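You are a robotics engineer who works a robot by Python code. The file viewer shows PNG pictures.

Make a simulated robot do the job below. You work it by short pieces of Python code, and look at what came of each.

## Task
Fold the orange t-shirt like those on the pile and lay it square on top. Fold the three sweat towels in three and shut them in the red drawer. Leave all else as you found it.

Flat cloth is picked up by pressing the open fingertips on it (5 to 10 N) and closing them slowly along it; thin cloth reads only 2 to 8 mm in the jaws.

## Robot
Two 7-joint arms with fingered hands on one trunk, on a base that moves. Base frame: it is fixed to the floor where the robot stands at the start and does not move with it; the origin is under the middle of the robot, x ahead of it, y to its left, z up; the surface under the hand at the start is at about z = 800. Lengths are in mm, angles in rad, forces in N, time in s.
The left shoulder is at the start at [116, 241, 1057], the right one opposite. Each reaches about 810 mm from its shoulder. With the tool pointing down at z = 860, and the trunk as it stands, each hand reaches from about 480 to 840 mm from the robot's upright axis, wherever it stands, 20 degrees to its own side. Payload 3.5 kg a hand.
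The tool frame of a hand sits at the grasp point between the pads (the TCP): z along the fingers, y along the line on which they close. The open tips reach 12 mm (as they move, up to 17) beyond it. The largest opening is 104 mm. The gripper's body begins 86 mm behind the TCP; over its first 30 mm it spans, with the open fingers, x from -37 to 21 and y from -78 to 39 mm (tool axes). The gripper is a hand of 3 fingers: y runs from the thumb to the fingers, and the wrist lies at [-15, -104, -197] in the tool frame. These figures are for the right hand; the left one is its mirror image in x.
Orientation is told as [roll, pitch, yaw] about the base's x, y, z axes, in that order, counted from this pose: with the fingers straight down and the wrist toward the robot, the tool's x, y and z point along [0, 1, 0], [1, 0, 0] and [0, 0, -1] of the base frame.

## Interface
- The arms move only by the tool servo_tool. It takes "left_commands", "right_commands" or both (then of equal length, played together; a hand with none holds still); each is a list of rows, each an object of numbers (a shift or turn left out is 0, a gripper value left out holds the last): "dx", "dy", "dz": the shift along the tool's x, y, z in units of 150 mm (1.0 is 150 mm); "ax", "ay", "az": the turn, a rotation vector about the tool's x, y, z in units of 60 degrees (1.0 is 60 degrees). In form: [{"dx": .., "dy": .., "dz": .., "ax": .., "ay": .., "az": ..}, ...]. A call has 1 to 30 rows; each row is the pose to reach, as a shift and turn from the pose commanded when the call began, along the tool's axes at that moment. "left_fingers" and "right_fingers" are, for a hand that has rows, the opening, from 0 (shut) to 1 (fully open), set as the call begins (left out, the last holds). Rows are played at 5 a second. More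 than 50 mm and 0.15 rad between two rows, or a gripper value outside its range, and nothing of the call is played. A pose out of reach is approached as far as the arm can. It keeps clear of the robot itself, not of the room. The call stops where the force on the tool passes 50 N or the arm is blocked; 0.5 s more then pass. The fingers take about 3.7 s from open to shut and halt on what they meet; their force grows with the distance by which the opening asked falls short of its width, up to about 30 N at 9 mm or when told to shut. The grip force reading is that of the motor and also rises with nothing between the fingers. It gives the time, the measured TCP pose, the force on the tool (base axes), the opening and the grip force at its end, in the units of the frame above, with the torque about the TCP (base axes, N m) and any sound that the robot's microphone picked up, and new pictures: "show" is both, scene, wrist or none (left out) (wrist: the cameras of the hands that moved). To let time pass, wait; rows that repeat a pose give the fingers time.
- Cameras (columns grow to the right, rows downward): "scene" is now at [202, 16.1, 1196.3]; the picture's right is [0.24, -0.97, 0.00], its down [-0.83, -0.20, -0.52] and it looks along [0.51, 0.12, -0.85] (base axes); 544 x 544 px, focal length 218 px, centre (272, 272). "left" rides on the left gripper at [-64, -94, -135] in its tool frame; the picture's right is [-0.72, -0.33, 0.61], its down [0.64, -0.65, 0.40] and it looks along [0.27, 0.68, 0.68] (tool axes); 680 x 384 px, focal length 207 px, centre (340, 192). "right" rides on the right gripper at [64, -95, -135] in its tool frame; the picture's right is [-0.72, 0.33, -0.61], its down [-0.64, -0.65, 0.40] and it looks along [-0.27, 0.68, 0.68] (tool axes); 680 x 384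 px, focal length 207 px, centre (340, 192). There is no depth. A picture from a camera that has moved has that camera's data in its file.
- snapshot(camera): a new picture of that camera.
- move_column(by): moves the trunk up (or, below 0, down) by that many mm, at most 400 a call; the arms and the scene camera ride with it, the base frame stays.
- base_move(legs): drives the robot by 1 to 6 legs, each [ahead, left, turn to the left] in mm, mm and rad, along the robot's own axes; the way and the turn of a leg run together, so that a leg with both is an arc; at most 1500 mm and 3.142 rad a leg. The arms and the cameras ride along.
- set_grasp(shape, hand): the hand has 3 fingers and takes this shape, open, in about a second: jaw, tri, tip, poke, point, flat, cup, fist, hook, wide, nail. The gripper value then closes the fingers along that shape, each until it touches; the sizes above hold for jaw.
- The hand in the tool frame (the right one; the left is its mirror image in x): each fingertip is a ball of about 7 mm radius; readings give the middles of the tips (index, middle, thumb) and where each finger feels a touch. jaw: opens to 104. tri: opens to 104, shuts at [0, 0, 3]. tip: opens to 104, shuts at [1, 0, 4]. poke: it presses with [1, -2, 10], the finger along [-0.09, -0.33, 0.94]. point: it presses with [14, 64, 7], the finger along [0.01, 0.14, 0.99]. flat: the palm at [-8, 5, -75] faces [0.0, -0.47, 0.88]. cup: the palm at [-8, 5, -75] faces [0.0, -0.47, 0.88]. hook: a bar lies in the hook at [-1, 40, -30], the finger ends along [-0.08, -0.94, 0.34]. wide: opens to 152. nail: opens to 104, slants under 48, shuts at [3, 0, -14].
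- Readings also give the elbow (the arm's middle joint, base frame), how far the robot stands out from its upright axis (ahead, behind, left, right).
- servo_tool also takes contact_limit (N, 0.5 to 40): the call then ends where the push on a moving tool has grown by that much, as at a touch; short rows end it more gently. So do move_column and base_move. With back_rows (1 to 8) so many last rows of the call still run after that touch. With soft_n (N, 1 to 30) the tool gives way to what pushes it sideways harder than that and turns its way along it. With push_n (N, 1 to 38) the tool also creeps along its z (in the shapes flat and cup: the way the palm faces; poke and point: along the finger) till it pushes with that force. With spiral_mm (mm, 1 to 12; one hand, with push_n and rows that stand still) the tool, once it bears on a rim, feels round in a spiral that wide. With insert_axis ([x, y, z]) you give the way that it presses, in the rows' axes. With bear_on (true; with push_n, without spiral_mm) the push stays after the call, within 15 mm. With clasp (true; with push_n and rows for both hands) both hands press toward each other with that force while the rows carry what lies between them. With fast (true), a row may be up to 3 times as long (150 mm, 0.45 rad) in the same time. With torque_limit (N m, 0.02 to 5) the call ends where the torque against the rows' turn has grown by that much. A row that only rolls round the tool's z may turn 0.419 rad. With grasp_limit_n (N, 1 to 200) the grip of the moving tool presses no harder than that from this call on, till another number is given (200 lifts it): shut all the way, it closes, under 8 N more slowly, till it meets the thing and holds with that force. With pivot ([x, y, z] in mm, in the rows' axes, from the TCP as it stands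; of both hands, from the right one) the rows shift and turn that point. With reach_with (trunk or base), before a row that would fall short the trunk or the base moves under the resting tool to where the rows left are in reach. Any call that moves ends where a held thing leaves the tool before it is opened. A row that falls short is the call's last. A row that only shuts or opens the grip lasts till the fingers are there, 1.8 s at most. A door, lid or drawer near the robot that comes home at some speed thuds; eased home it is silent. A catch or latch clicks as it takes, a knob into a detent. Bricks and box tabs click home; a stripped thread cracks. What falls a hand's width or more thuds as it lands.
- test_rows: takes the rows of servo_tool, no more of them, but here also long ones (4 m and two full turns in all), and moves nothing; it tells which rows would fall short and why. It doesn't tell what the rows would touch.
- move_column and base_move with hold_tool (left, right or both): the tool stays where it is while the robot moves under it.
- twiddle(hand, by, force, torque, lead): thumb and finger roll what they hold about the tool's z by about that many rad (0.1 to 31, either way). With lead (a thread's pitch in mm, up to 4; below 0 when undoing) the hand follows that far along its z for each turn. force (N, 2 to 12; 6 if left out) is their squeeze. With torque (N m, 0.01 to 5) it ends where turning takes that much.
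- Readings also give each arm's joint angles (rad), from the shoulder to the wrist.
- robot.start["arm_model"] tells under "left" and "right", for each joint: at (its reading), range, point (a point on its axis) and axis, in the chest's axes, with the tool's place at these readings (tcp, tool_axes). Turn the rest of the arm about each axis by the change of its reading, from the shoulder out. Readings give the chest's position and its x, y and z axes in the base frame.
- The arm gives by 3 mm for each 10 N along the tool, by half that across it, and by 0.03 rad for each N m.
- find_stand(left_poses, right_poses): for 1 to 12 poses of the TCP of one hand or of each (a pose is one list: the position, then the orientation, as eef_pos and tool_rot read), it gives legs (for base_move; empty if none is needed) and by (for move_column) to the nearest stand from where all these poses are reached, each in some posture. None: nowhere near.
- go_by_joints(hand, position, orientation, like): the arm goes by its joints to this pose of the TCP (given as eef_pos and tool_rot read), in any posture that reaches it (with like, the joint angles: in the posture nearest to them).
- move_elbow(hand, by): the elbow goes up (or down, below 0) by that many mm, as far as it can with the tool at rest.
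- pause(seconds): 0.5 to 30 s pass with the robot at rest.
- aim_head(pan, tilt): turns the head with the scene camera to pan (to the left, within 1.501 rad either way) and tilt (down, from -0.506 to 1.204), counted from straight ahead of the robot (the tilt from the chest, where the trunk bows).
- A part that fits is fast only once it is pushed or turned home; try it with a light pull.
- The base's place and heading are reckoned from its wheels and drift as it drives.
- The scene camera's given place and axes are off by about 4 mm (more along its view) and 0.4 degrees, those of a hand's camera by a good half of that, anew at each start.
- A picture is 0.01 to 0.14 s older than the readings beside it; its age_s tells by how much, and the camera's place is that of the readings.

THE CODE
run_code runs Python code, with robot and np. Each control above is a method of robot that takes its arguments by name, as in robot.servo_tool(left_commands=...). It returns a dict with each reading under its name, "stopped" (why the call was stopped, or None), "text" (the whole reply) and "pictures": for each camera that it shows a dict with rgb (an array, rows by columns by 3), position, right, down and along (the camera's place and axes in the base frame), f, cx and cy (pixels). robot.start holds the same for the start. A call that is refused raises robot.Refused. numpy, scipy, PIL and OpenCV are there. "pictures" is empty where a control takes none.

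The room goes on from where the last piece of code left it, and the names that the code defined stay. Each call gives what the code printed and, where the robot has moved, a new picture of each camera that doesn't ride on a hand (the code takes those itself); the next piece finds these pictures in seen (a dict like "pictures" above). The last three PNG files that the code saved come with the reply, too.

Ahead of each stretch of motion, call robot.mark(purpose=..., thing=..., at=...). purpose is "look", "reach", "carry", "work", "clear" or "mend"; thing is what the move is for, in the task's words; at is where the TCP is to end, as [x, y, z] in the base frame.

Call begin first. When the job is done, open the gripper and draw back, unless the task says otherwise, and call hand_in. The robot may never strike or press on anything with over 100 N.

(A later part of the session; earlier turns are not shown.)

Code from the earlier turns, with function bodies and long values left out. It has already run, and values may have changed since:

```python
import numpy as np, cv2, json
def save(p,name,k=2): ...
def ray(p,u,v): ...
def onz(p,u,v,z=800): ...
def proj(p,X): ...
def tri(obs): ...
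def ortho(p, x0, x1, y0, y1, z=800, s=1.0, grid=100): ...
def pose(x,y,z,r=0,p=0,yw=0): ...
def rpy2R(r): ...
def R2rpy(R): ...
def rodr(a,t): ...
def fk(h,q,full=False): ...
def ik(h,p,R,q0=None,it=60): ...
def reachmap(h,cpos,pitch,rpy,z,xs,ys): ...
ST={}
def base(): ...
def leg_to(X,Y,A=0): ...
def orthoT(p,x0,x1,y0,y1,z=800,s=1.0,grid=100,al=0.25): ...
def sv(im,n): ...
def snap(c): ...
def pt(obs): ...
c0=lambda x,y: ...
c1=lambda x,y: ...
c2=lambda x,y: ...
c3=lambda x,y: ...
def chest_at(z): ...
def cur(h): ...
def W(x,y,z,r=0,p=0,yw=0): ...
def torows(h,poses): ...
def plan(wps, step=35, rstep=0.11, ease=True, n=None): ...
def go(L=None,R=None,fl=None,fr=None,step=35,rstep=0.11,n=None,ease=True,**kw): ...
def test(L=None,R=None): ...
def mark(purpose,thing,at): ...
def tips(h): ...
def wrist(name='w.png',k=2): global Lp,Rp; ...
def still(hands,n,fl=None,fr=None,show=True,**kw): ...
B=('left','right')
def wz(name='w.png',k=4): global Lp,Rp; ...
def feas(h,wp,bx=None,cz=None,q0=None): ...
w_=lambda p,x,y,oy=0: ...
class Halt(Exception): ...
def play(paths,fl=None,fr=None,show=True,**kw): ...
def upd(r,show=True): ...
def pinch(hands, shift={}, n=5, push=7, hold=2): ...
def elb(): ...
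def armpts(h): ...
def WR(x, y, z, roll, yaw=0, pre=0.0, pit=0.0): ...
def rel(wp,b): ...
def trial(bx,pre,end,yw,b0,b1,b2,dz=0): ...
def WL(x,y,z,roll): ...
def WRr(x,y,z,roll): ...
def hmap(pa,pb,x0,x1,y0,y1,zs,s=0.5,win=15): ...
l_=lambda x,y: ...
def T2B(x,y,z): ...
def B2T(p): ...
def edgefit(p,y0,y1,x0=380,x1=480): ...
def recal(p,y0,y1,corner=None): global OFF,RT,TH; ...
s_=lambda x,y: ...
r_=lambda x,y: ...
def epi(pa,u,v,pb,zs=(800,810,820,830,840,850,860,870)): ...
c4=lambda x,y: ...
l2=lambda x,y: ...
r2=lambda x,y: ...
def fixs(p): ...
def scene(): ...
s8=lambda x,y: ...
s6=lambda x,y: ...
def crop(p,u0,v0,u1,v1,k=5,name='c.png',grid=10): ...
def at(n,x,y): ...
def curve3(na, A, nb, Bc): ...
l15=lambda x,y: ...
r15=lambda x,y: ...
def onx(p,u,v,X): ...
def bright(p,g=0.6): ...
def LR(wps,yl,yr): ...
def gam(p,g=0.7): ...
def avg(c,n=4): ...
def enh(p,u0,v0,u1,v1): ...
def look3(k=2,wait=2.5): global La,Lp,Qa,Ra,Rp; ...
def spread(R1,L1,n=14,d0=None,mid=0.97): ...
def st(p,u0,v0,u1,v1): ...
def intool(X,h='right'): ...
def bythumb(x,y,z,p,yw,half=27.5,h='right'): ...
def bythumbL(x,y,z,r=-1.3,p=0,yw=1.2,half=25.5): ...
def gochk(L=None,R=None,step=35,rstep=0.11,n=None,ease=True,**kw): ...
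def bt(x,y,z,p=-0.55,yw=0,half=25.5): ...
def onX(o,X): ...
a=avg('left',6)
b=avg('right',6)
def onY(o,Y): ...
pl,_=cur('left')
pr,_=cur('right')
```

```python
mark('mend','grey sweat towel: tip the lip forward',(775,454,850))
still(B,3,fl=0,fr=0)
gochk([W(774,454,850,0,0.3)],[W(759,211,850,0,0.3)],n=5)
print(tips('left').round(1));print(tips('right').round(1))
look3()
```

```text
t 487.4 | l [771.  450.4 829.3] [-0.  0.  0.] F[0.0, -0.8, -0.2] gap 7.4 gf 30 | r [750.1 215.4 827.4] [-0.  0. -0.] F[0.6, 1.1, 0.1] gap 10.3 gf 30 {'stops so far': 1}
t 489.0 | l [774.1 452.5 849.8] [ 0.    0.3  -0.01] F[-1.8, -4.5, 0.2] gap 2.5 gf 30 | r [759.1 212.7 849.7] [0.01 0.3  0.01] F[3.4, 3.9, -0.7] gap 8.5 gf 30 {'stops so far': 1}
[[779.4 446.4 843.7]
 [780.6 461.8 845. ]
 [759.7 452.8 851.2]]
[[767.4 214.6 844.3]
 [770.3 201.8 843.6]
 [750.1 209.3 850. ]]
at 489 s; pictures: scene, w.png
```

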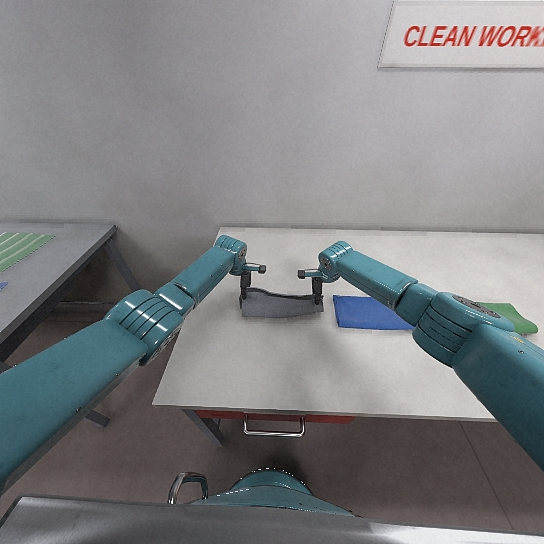

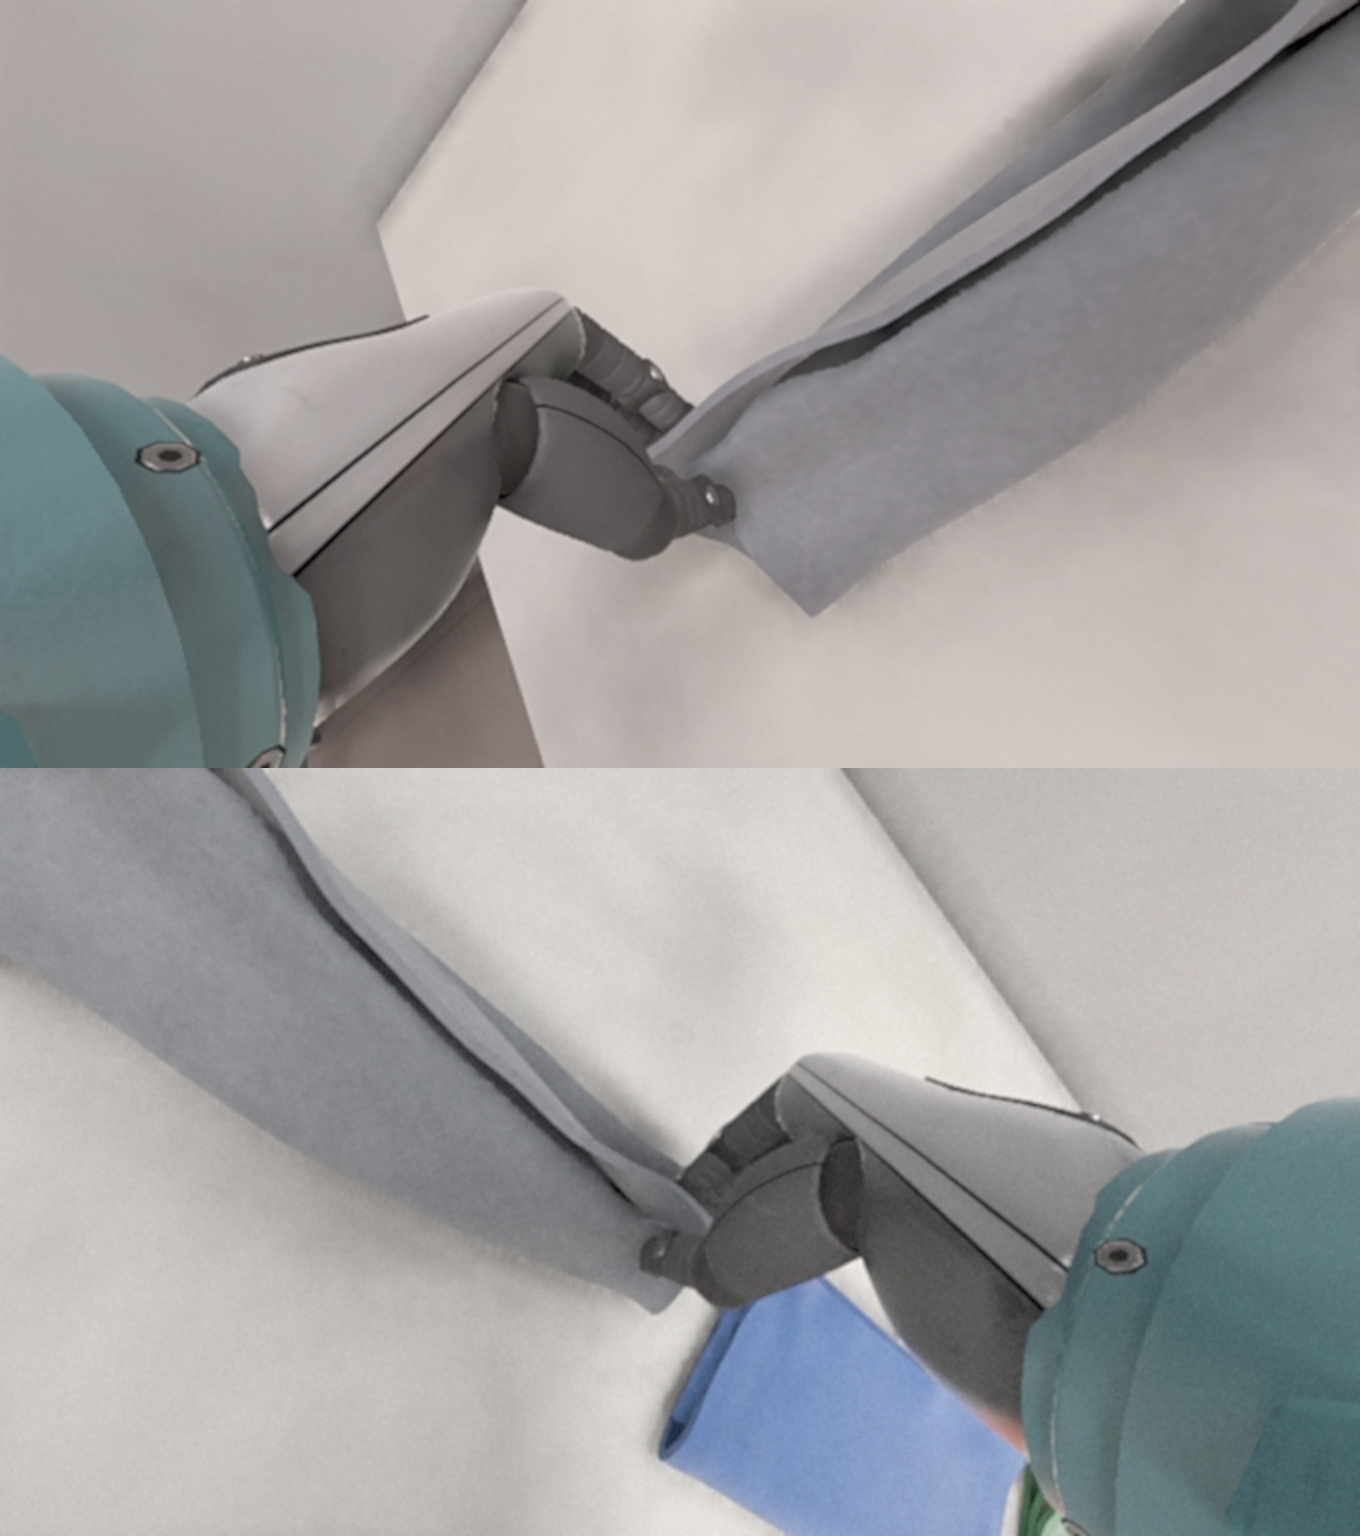

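```python
print(base(),ST['chest position'],ST['trunk travel left (down, up)'],elb())
for bx in (150,250):
  for cz in (1257,1160,1100,1060):
    for p_ in (0.6,0.9,1.1):
        print(bx,cz,p_,feas('left',[W(780,453,858,0,p_)],bx=(bx,342),cz=cz),feas('right',[W(770,212,858,0,p_)],bx=(bx,342),cz=cz))
```

```text
left elbow [ 469.  551. 1113.] [1.091, -0.026, -0.637, 0.59, 0.382, -1.178, 0.38]
right elbow [ 478.   66. 1131.] [1.208, 0.187, -1.293, 0.798, 0.92, -1.105, 0.649]
[150.46300679 342.02454096   0.00175264] [283.2, 239.2, 1257.7] [-351.0, 403.0] None
150 1257 0.6 NO(54) NO(38)
150 1257 0.9 NO(113) NO(92)
150 1257 1.1 NO(153) NO(128)
150 1160 0.6 NO(6) ok(0.49)
150 1160 0.9 NO(68) NO(53)
150 1160 1.1 NO(107) NO(86)
150 1100 0.6 ok(0.68) ok(0.84)
150 1100 0.9 NO(45) NO(31)
150 1100 1.1 NO(79) NO(66)
150 1060 0.6 ok(0.83) ok(0.97)
150 1060 0.9 NO(33) NO(19)
150 1060 1.1 NO(65) NO(53)
250 1257 0.6 ok(0.90) ok(1.02)
250 1257 0.9 NO(29) NO(16)
250 1257 1.1 NO(68) NO(51)
250 1160 0.6 ok(1.32) ok(1.41)
250 1160 0.9 ok(0.78) ok(0.92)
250 1160 1.1 NO(17) NO(3)
250 1100 0.6 ok(1.47) ok(1.55)
250 1100 0.9 ok(1.04) ok(1.15)
250 1100 1.1 ok(0.59) ok(0.78)
250 1060 0.6 ok(1.54) ok(1.62)
250 1060 0.9 ok(1.15) ok(1.25)
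250 1060 1.1 ok(0.80) ok(0.94)
at 489 s; pictures: none, as the robot has not moved
```

```python
mark('mend','grey sweat towel: bring it nearer with the lip tipped forward',(582,453,866))
wl=[(755,880,0.36),(690,892,0.6),(620,886,0.88),(582,866,1.0)]
Lw=[W(x,453,z,0,p) for x,z,p in wl];Rw=[W(x-12,212.5,z,0,p) for x,z,p in wl]
print(feas('left',Lw),feas('right',Rw))
gochk(Lw,Rw,step=30)
print(tips('left').round(1));print(tips('right').round(1));elb()
look3()
```

```text
ok(0.75) ok(0.90) ok(0.93) ok(0.95) ok(0.92) ok(1.05) ok(1.07) ok(1.09)
t 491.7 | l [582.1 453.4 866.5] [-0.  1. -0.] F[-1.7, -3.6, 2.8] gap 0.9 gf 30 | r [569.7 212.7 866.1] [-0.01  1.   -0.01] F[6.7, 2.3, 0.0] gap 6.2 gf 30 {'stops so far': 1}
[[582.6 446.9 860.7]
 [581.8 463.8 861. ]
 [569.7 453.2 878.1]]
[[572.6 216.  859. ]
 [573.5 200.2 856. ]
 [561.8 211.4 872.6]]
left elbow [ 449.  607. 1081.] [0.984, 0.178, -0.899, 1.005, 0.948, -1.866, 0.62]
right elbow [ 461.   28. 1111.] [1.121, 0.312, -1.272, 1.11, 1.3, -1.7, 0.759]
at 495 s; pictures: scene, w.png
```

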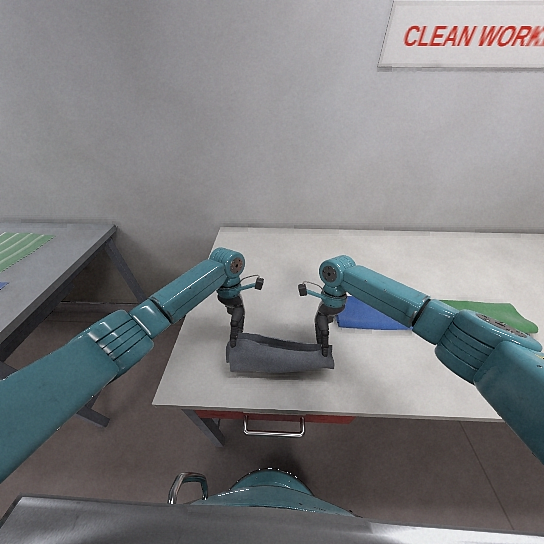

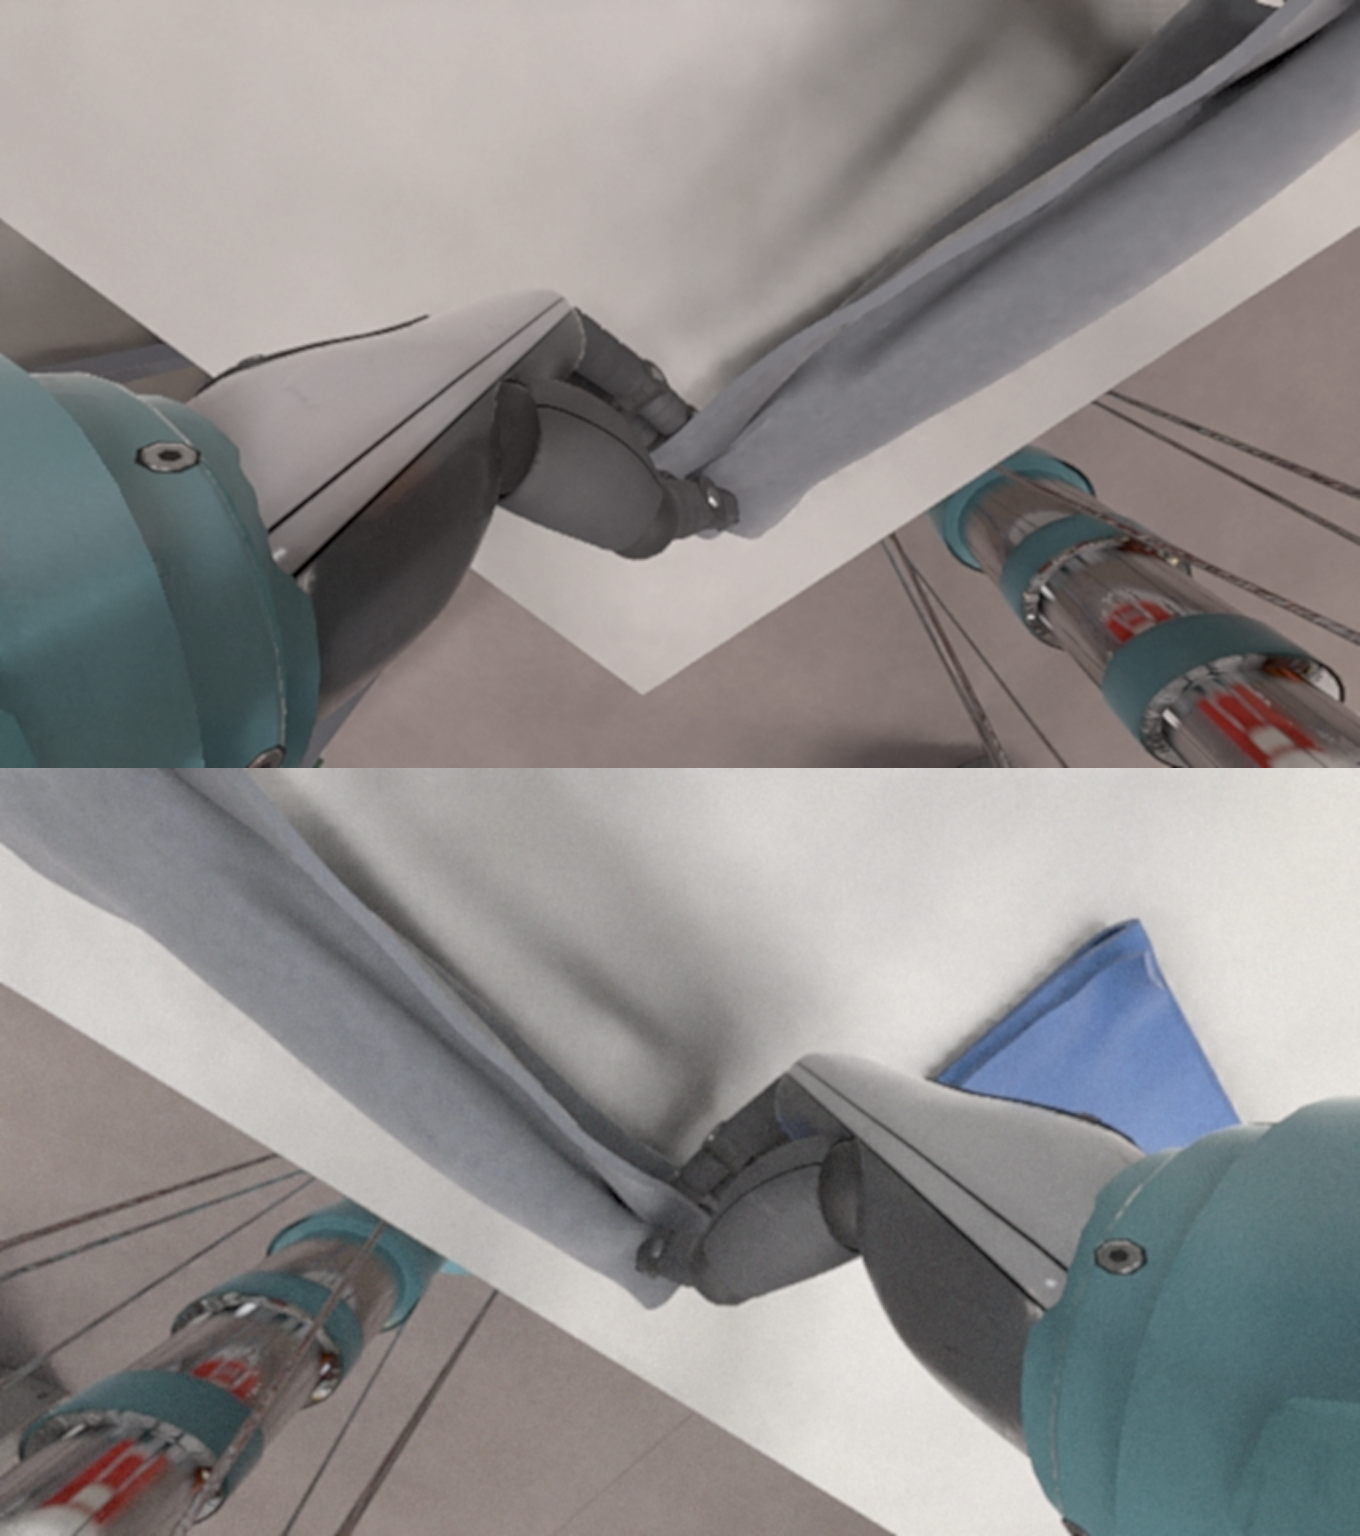

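```python
q=avg('scene',8)
crop(st(q,215,320,345,390),215,320,345,390,k=10,name='c0.png')
a=avg('left',5);b=avg('right',5)
crop(st(a,320,0,680,290),320,0,680,290,k=4,name='c1.png',grid=20)
crop(st(b,0,0,380,290),0,0,380,290,k=4,name='c2.png',grid=20)
```

```text
at 496 s; pictures: c0.png, c1.png, c2.png
```

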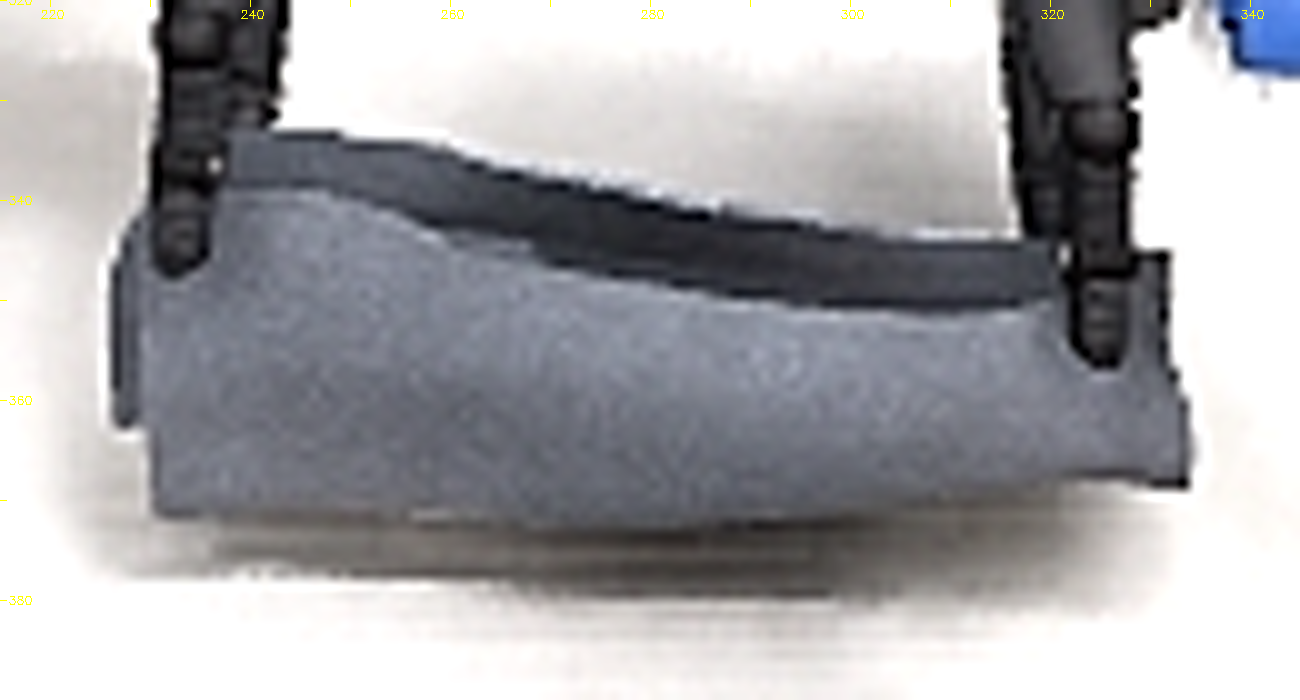

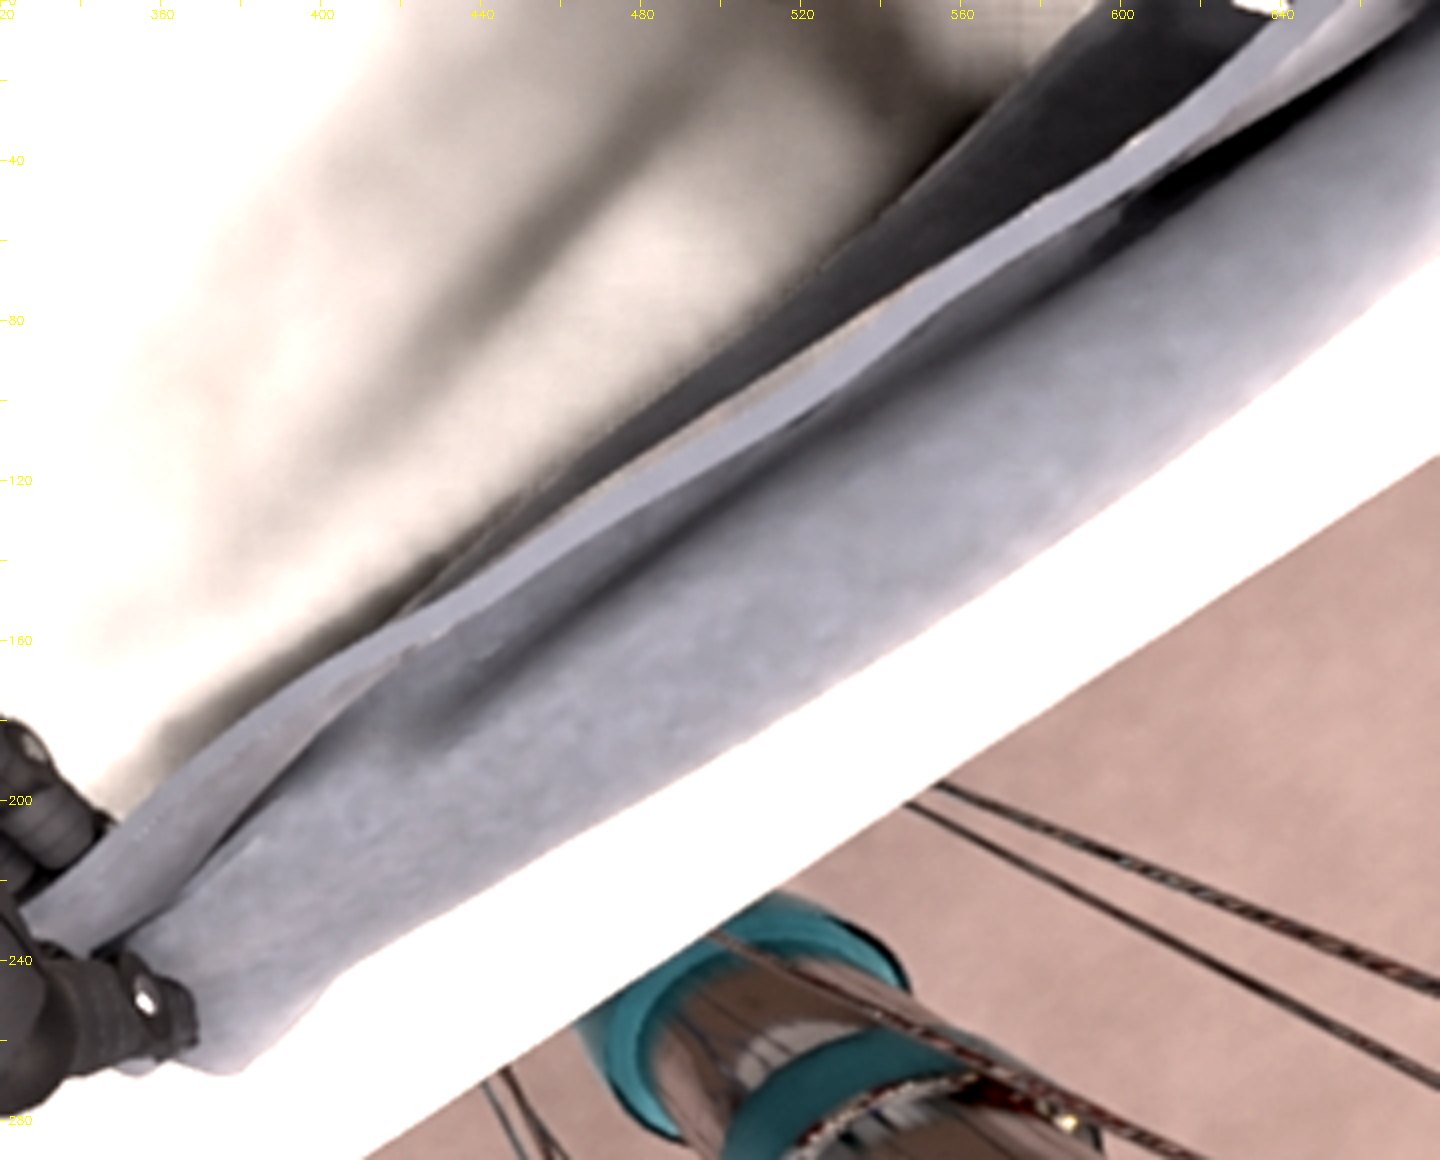

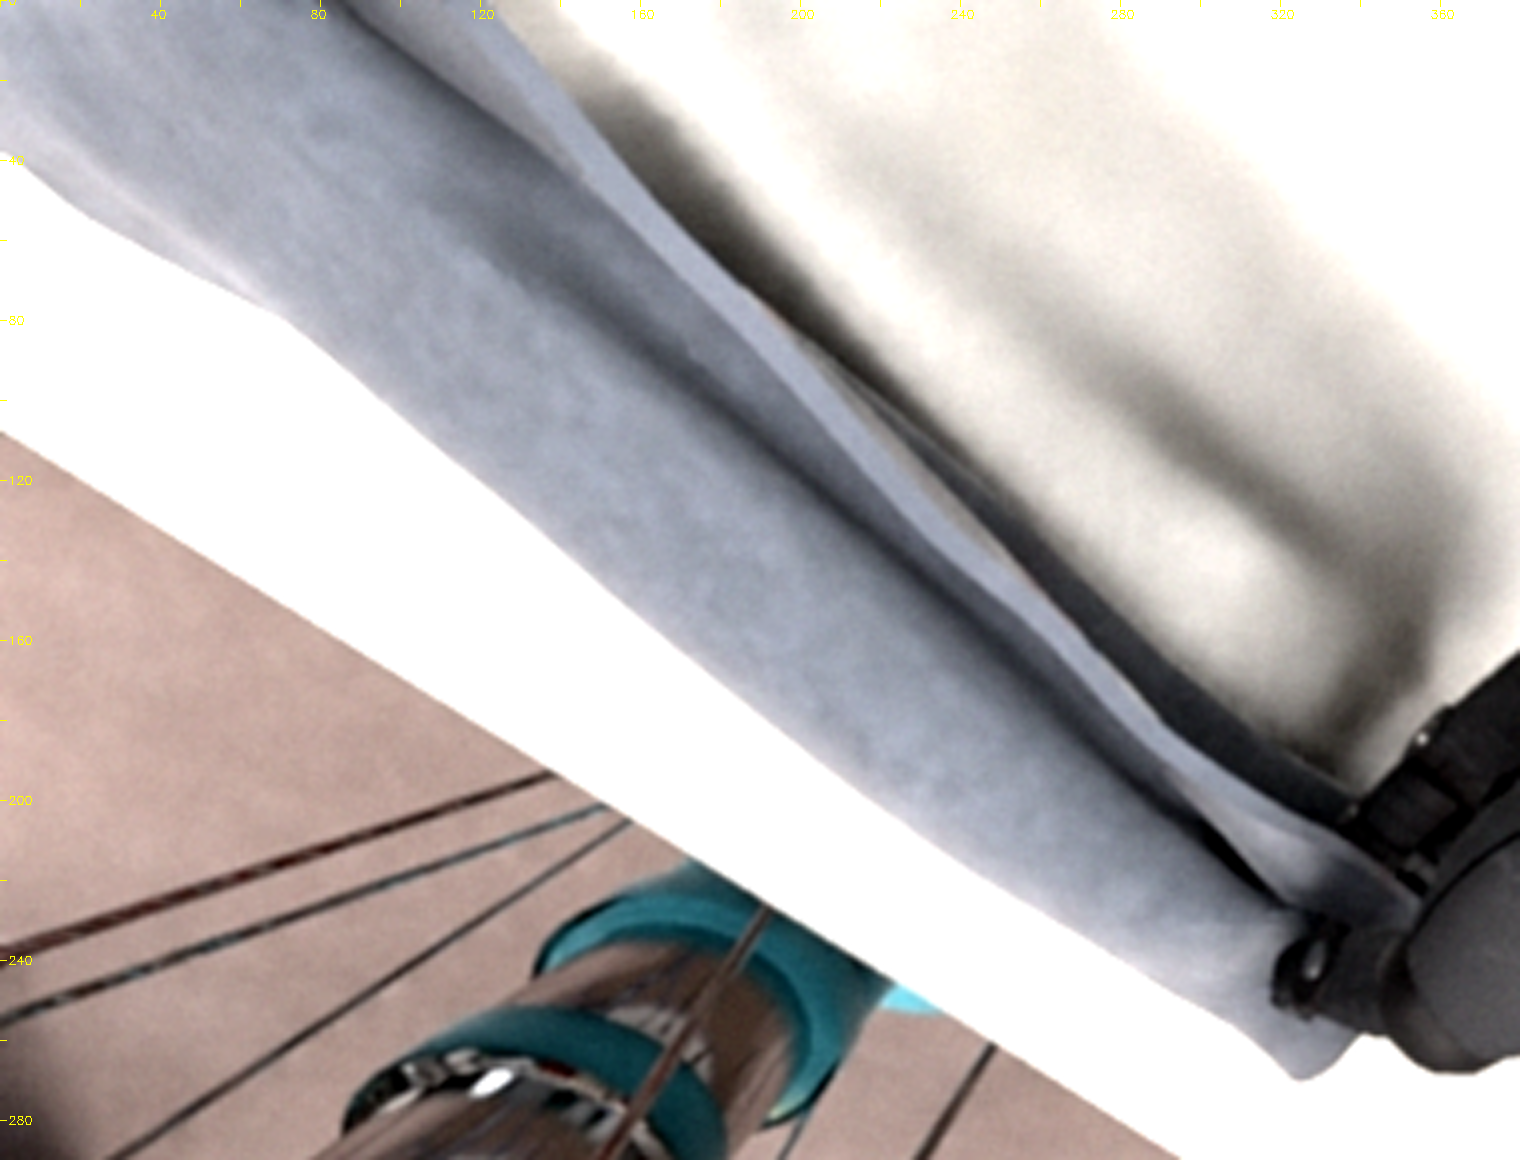

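```python
print('far',curve3('c1',[(500,520),(640,430),(760,330),(880,215),(980,115),(1060,20)],'c2',[(760,300),(800,335),(900,425),(1000,500),(1100,590),(1200,680),(1300,750),(1350,790)]))
print('lip',curve3('c1',[(300,690),(480,580),(640,480),(800,380),(1000,250),(1200,120)],'c2',[(500,30),(640,210),(800,370),(900,510),(1060,660),(1180,765),(1300,830)]))
print('ridge',curve3('c1',[(400,860),(640,700),(900,560),(1200,380)],'c2',[(200,200),(420,300),(640,480),(900,680),(1150,860)]))
for o in [(160,515),(420,520),(660,535),(900,510),(1185,487)]:
    print([B2T(onz(*at('c0',*o),z)).round().tolist() for z in (800,820,840)])
print('shadow near',[B2T(onz(*at('c0',*o),800)).round().tolist() for o in [(300,575),(700,595),(1000,560)]])
```

```text
far [([583.0, 337.0, 829.0], 0.0), ([598.0, 331.0, 884.0], 0.0), ([599.0, 315.0, 890.0], 0.1), ([594.0, 283.0, 870.0], 0.1), ([591.0, 254.0, 852.0], 0.1), ([587.0, 221.0, 831.0], 0.5)]
lip [([591.0, 392.0, 853.0], 0.0), ([581.0, 351.0, 845.0], 0.0), ([489.0, 227.0, 620.0], 0.0), ([566.0, 280.0, 831.0], 0.0), ([598.0, 308.0, 915.0], 0.1), ([602.0, 303.0, 929.0], 1.2)]
ridge [([557.0, 399.0, 871.0], 0.2), ([580.0, 361.0, 914.0], 0.2), ([592.0, 344.0, 940.0], 0.2), ([599.0, 333.0, 954.0], 0.3)]
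[[530.0, 462.0, 800.0], [522.0, 458.0, 820.0], [514.0, 454.0, 840.0]]
[[532.0, 390.0, 800.0], [524.0, 388.0, 820.0], [516.0, 386.0, 840.0]]
[[532.0, 323.0, 800.0], [524.0, 323.0, 820.0], [516.0, 324.0, 840.0]]
[[542.0, 256.0, 800.0], [534.0, 259.0, 820.0], [525.0, 261.0, 840.0]]
[[553.0, 176.0, 800.0], [544.0, 181.0, 820.0], [535.0, 186.0, 840.0]]
shadow near [[516.0, 421.0, 800.0], [516.0, 312.0, 800.0], [530.0, 229.0, 800.0]]
at 496 s; pictures: none, as the robot has not moved
```

```python
mark('mend','grey sweat towel: set it down with the lip forward',(560,453,842))
wl=[(574,852,0.97),(560,842,0.9)]
Lw=[W(x,453,z,0,p) for x,z,p in wl];Rw=[W(x-10,213,z,0,p) for x,z,p in wl]
gochk(Lw,Rw,n=5)
look3(wait=1)
```

```text
t 497.8 | l [560.1 453.9 841.5] [0.01 0.9  0.01] F[-0.9, -2.4, 2.5] gap 0.7 gf 30 | r [550.  212.6 841.1] [0.  0.9 0. ] F[5.6, 0.9, 0.0] gap 5.8 gf 30 {'stops so far': 1}
at 498 s; pictures: scene, w.png
```

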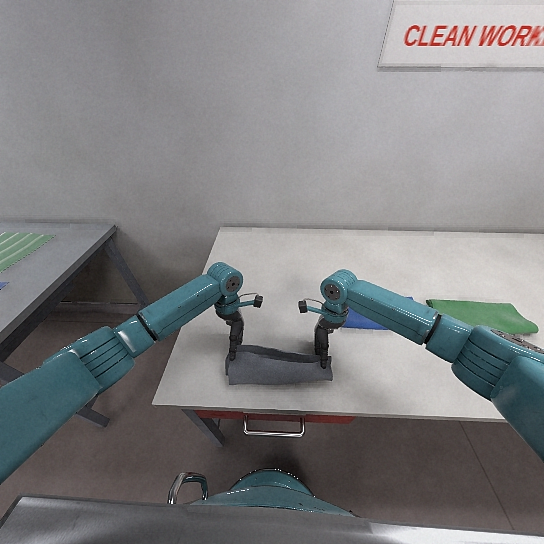

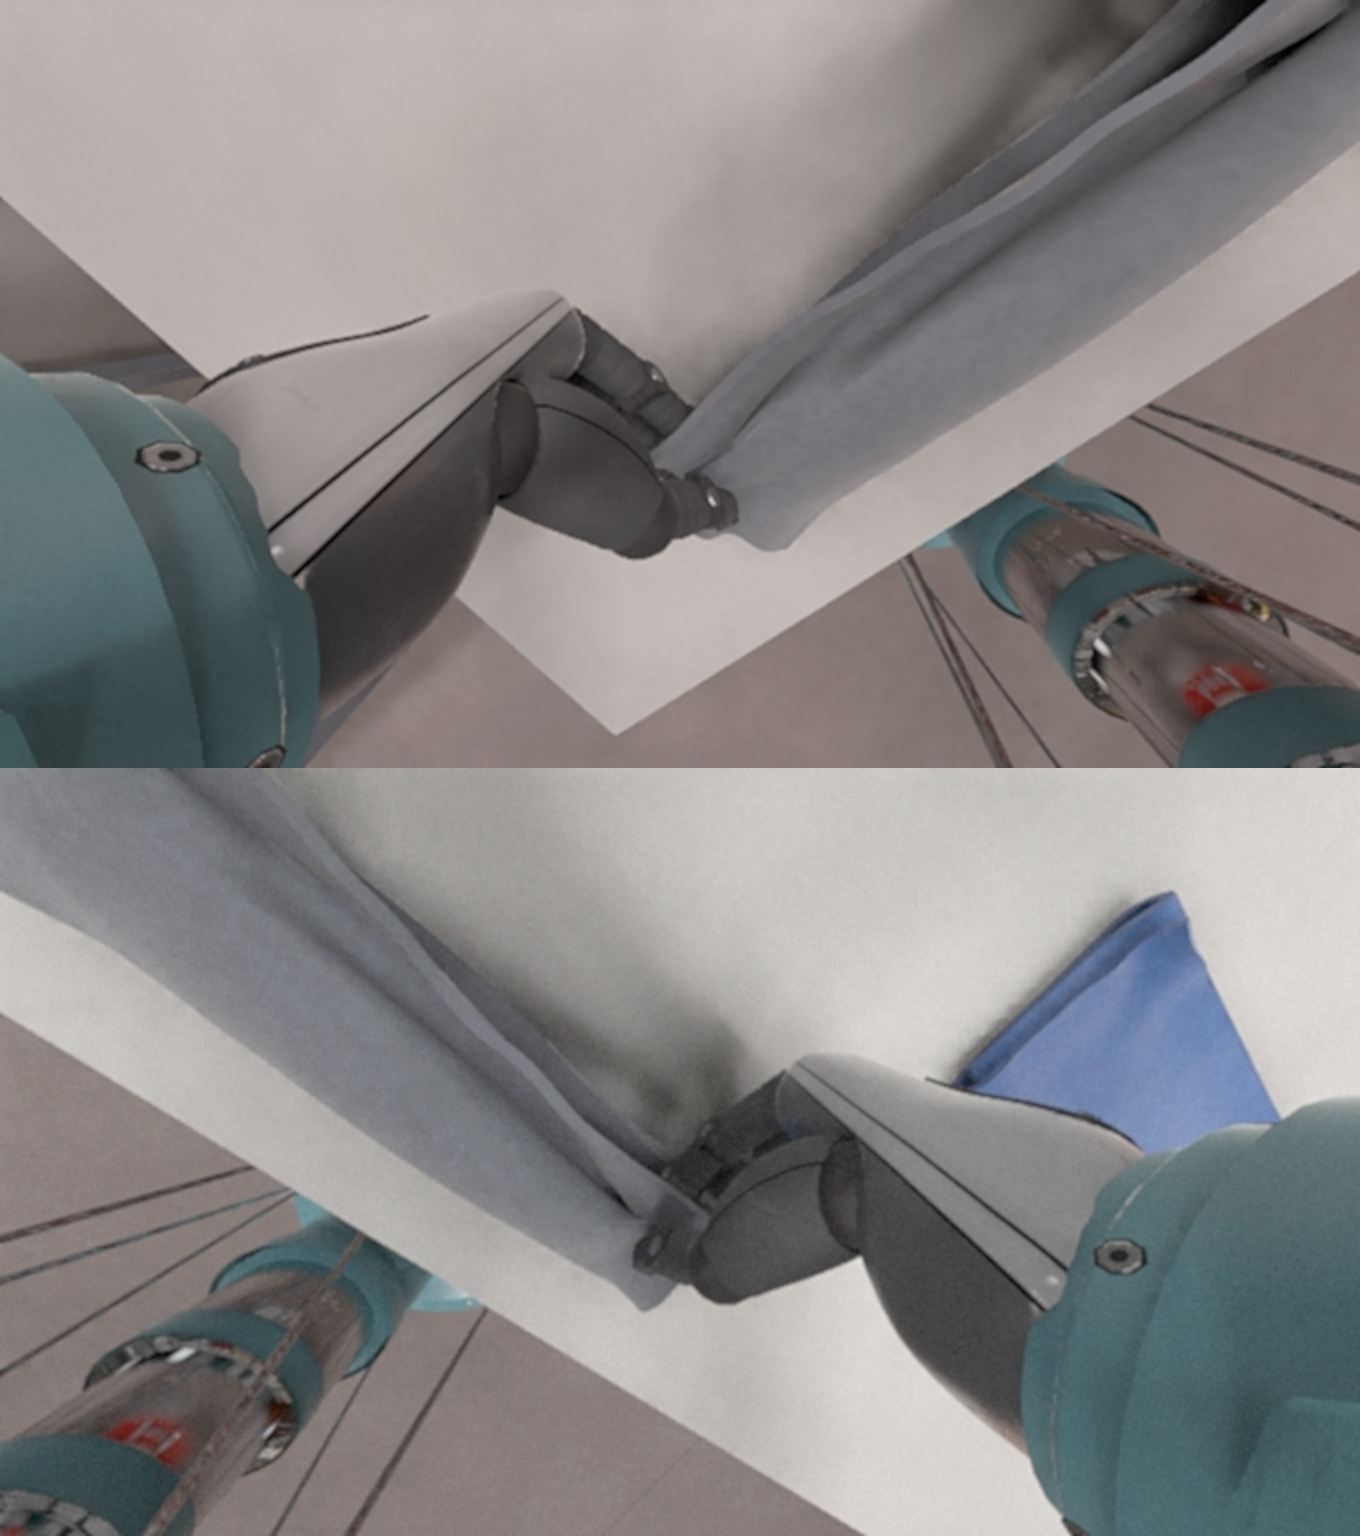

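```python
mark('mend','grey sweat towel: let the lip fall forward',(620,453,850))
wl=[(560,842,0.9),(560.5,842,0.9),(562,843,0.9),(565,843,0.89),(571,843,0.87),(581,843,0.84),(595,844,0.79),(610,847,0.72),(622,852,0.65),(628,858,0.6)]
P={'left':[W(x,453,z,0,p) for x,z,p in wl],'right':[W(x-10,213,z,0,p) for x,z,p in wl]}
print(feas('left',P['left']))
play(P,fl=0.33,fr=0.33)
look3()
```

```text
ok(1.22) ok(1.22) ok(1.21) ok(1.21) ok(1.20) ok(1.18) ok(1.17) ok(1.19) ok(1.23) ok(1.28)
t 500.7 | l [627.6 453.1 858.5] [-0.   0.6 -0. ] F[-0.4, -0.5, 1.4] gap 36.1 gf 0 | r [618.2 212.6 858.5] [-0.    0.6  -0.01] F[3.0, -0.5, -1.0] gap 35.6 gf 0 {'stops so far': 1}
at 501 s; pictures: scene, w.png
```

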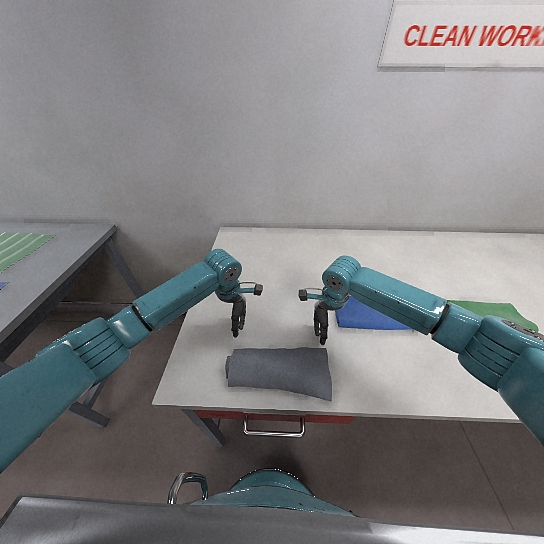

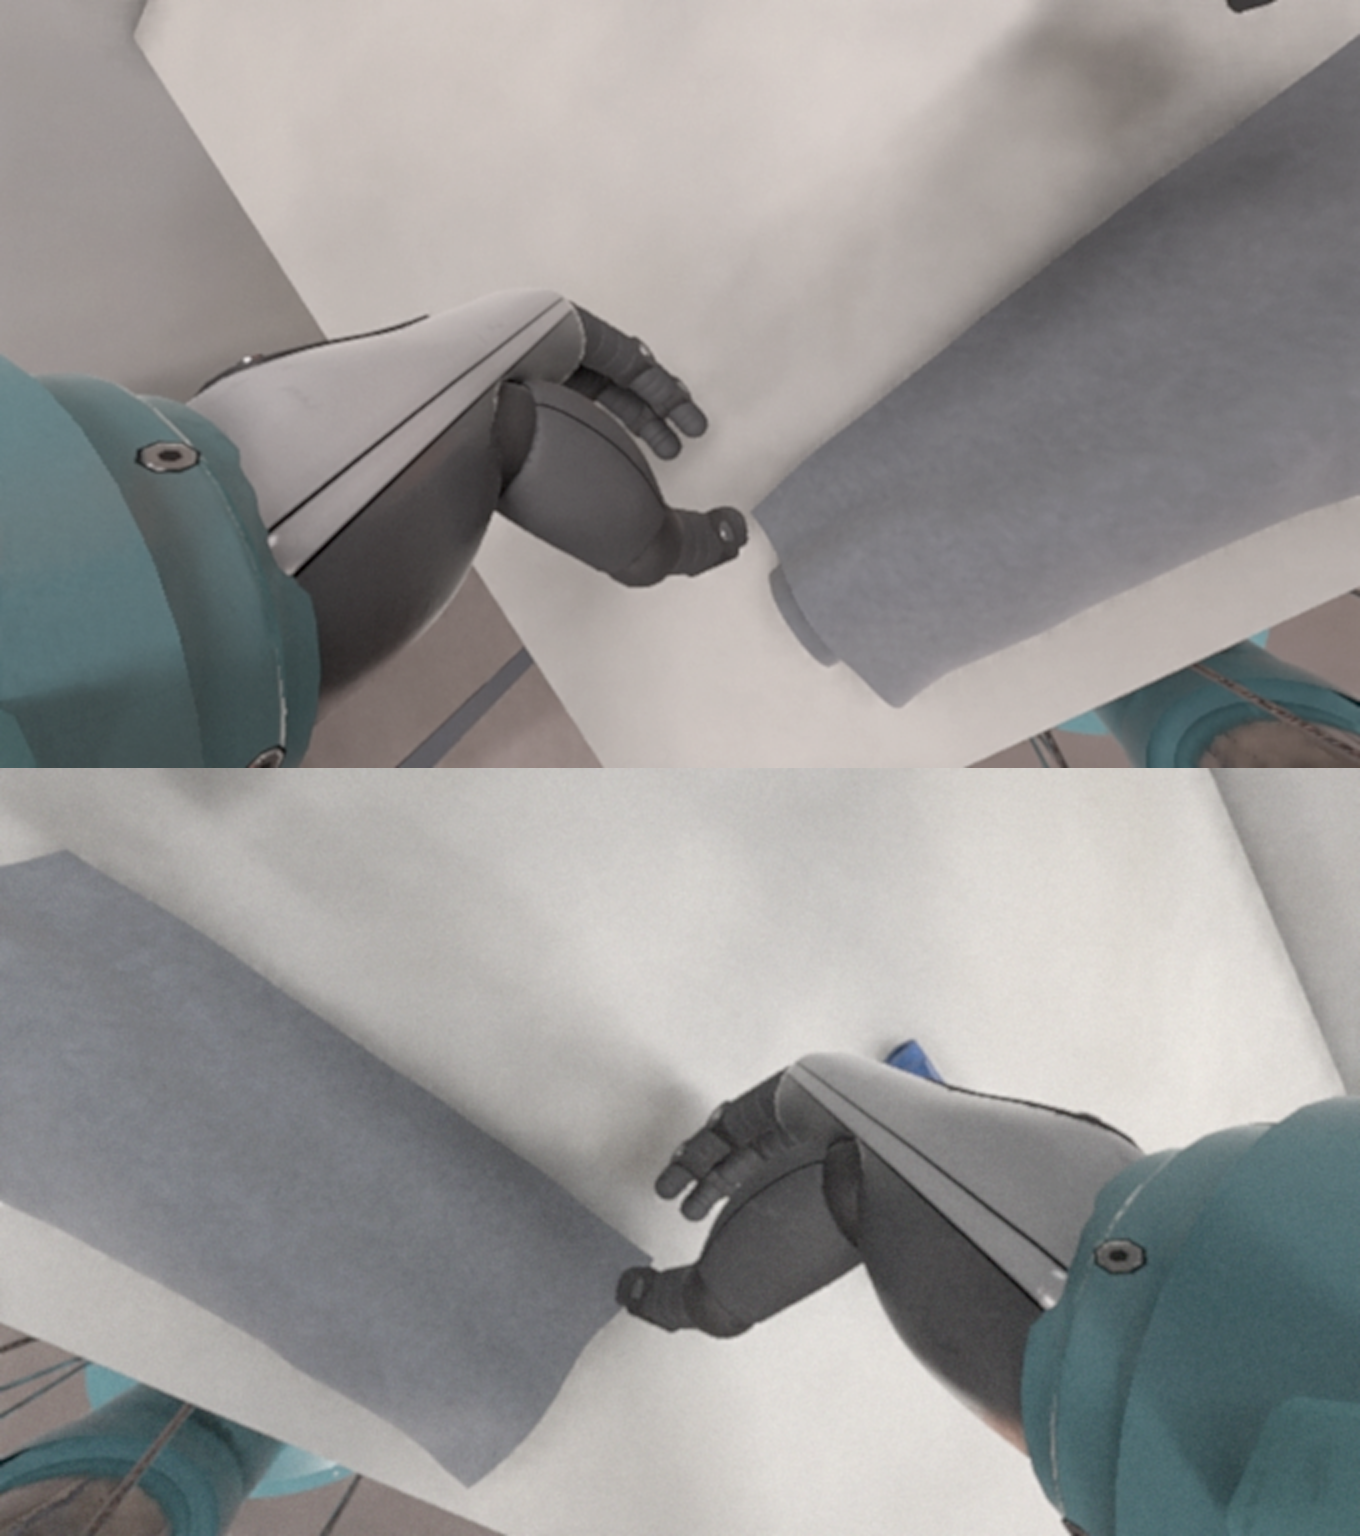

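```python
q=avg('scene',8);a=avg('left',5);b=avg('right',5)
crop(st(q,215,335,345,410),215,335,345,410,k=10,name='c0.png')
ims=[orthoT(gam(p),440,660,150,510,z=812,s=3,grid=20) for p in (q,a,b)]
sv(np.vstack(ims),'o.png')
print('far L',pt([l2(753,512),r2(66,850)]))
print('near L',pt([l2(900,707),at('c0',135,520)]))
print('near R',pt([r2(470,1487),at('c0',1165,660)]))
print('far R',pt([r2(654,1259),at('c0',1115,135)]))
```

```text
far L (array([591.1, 461.8, 809.8]), [array([-0.7, -1.2]), array([-2.3,  0.8])])
near L (array([483.9, 459.7, 817.5]), [array([ 2.1, -1.1]), array([-0.8, -0.2])])
near R (array([467.9, 194.1, 808.9]), [array([-1.2, -0.7]), array([ 0.5, -0.1])])
far R (array([604.7, 191.3, 814.9]), [array([0., 0.]), array([-0., -0.])])
at 501 s; pictures: c0.png, o.png
```

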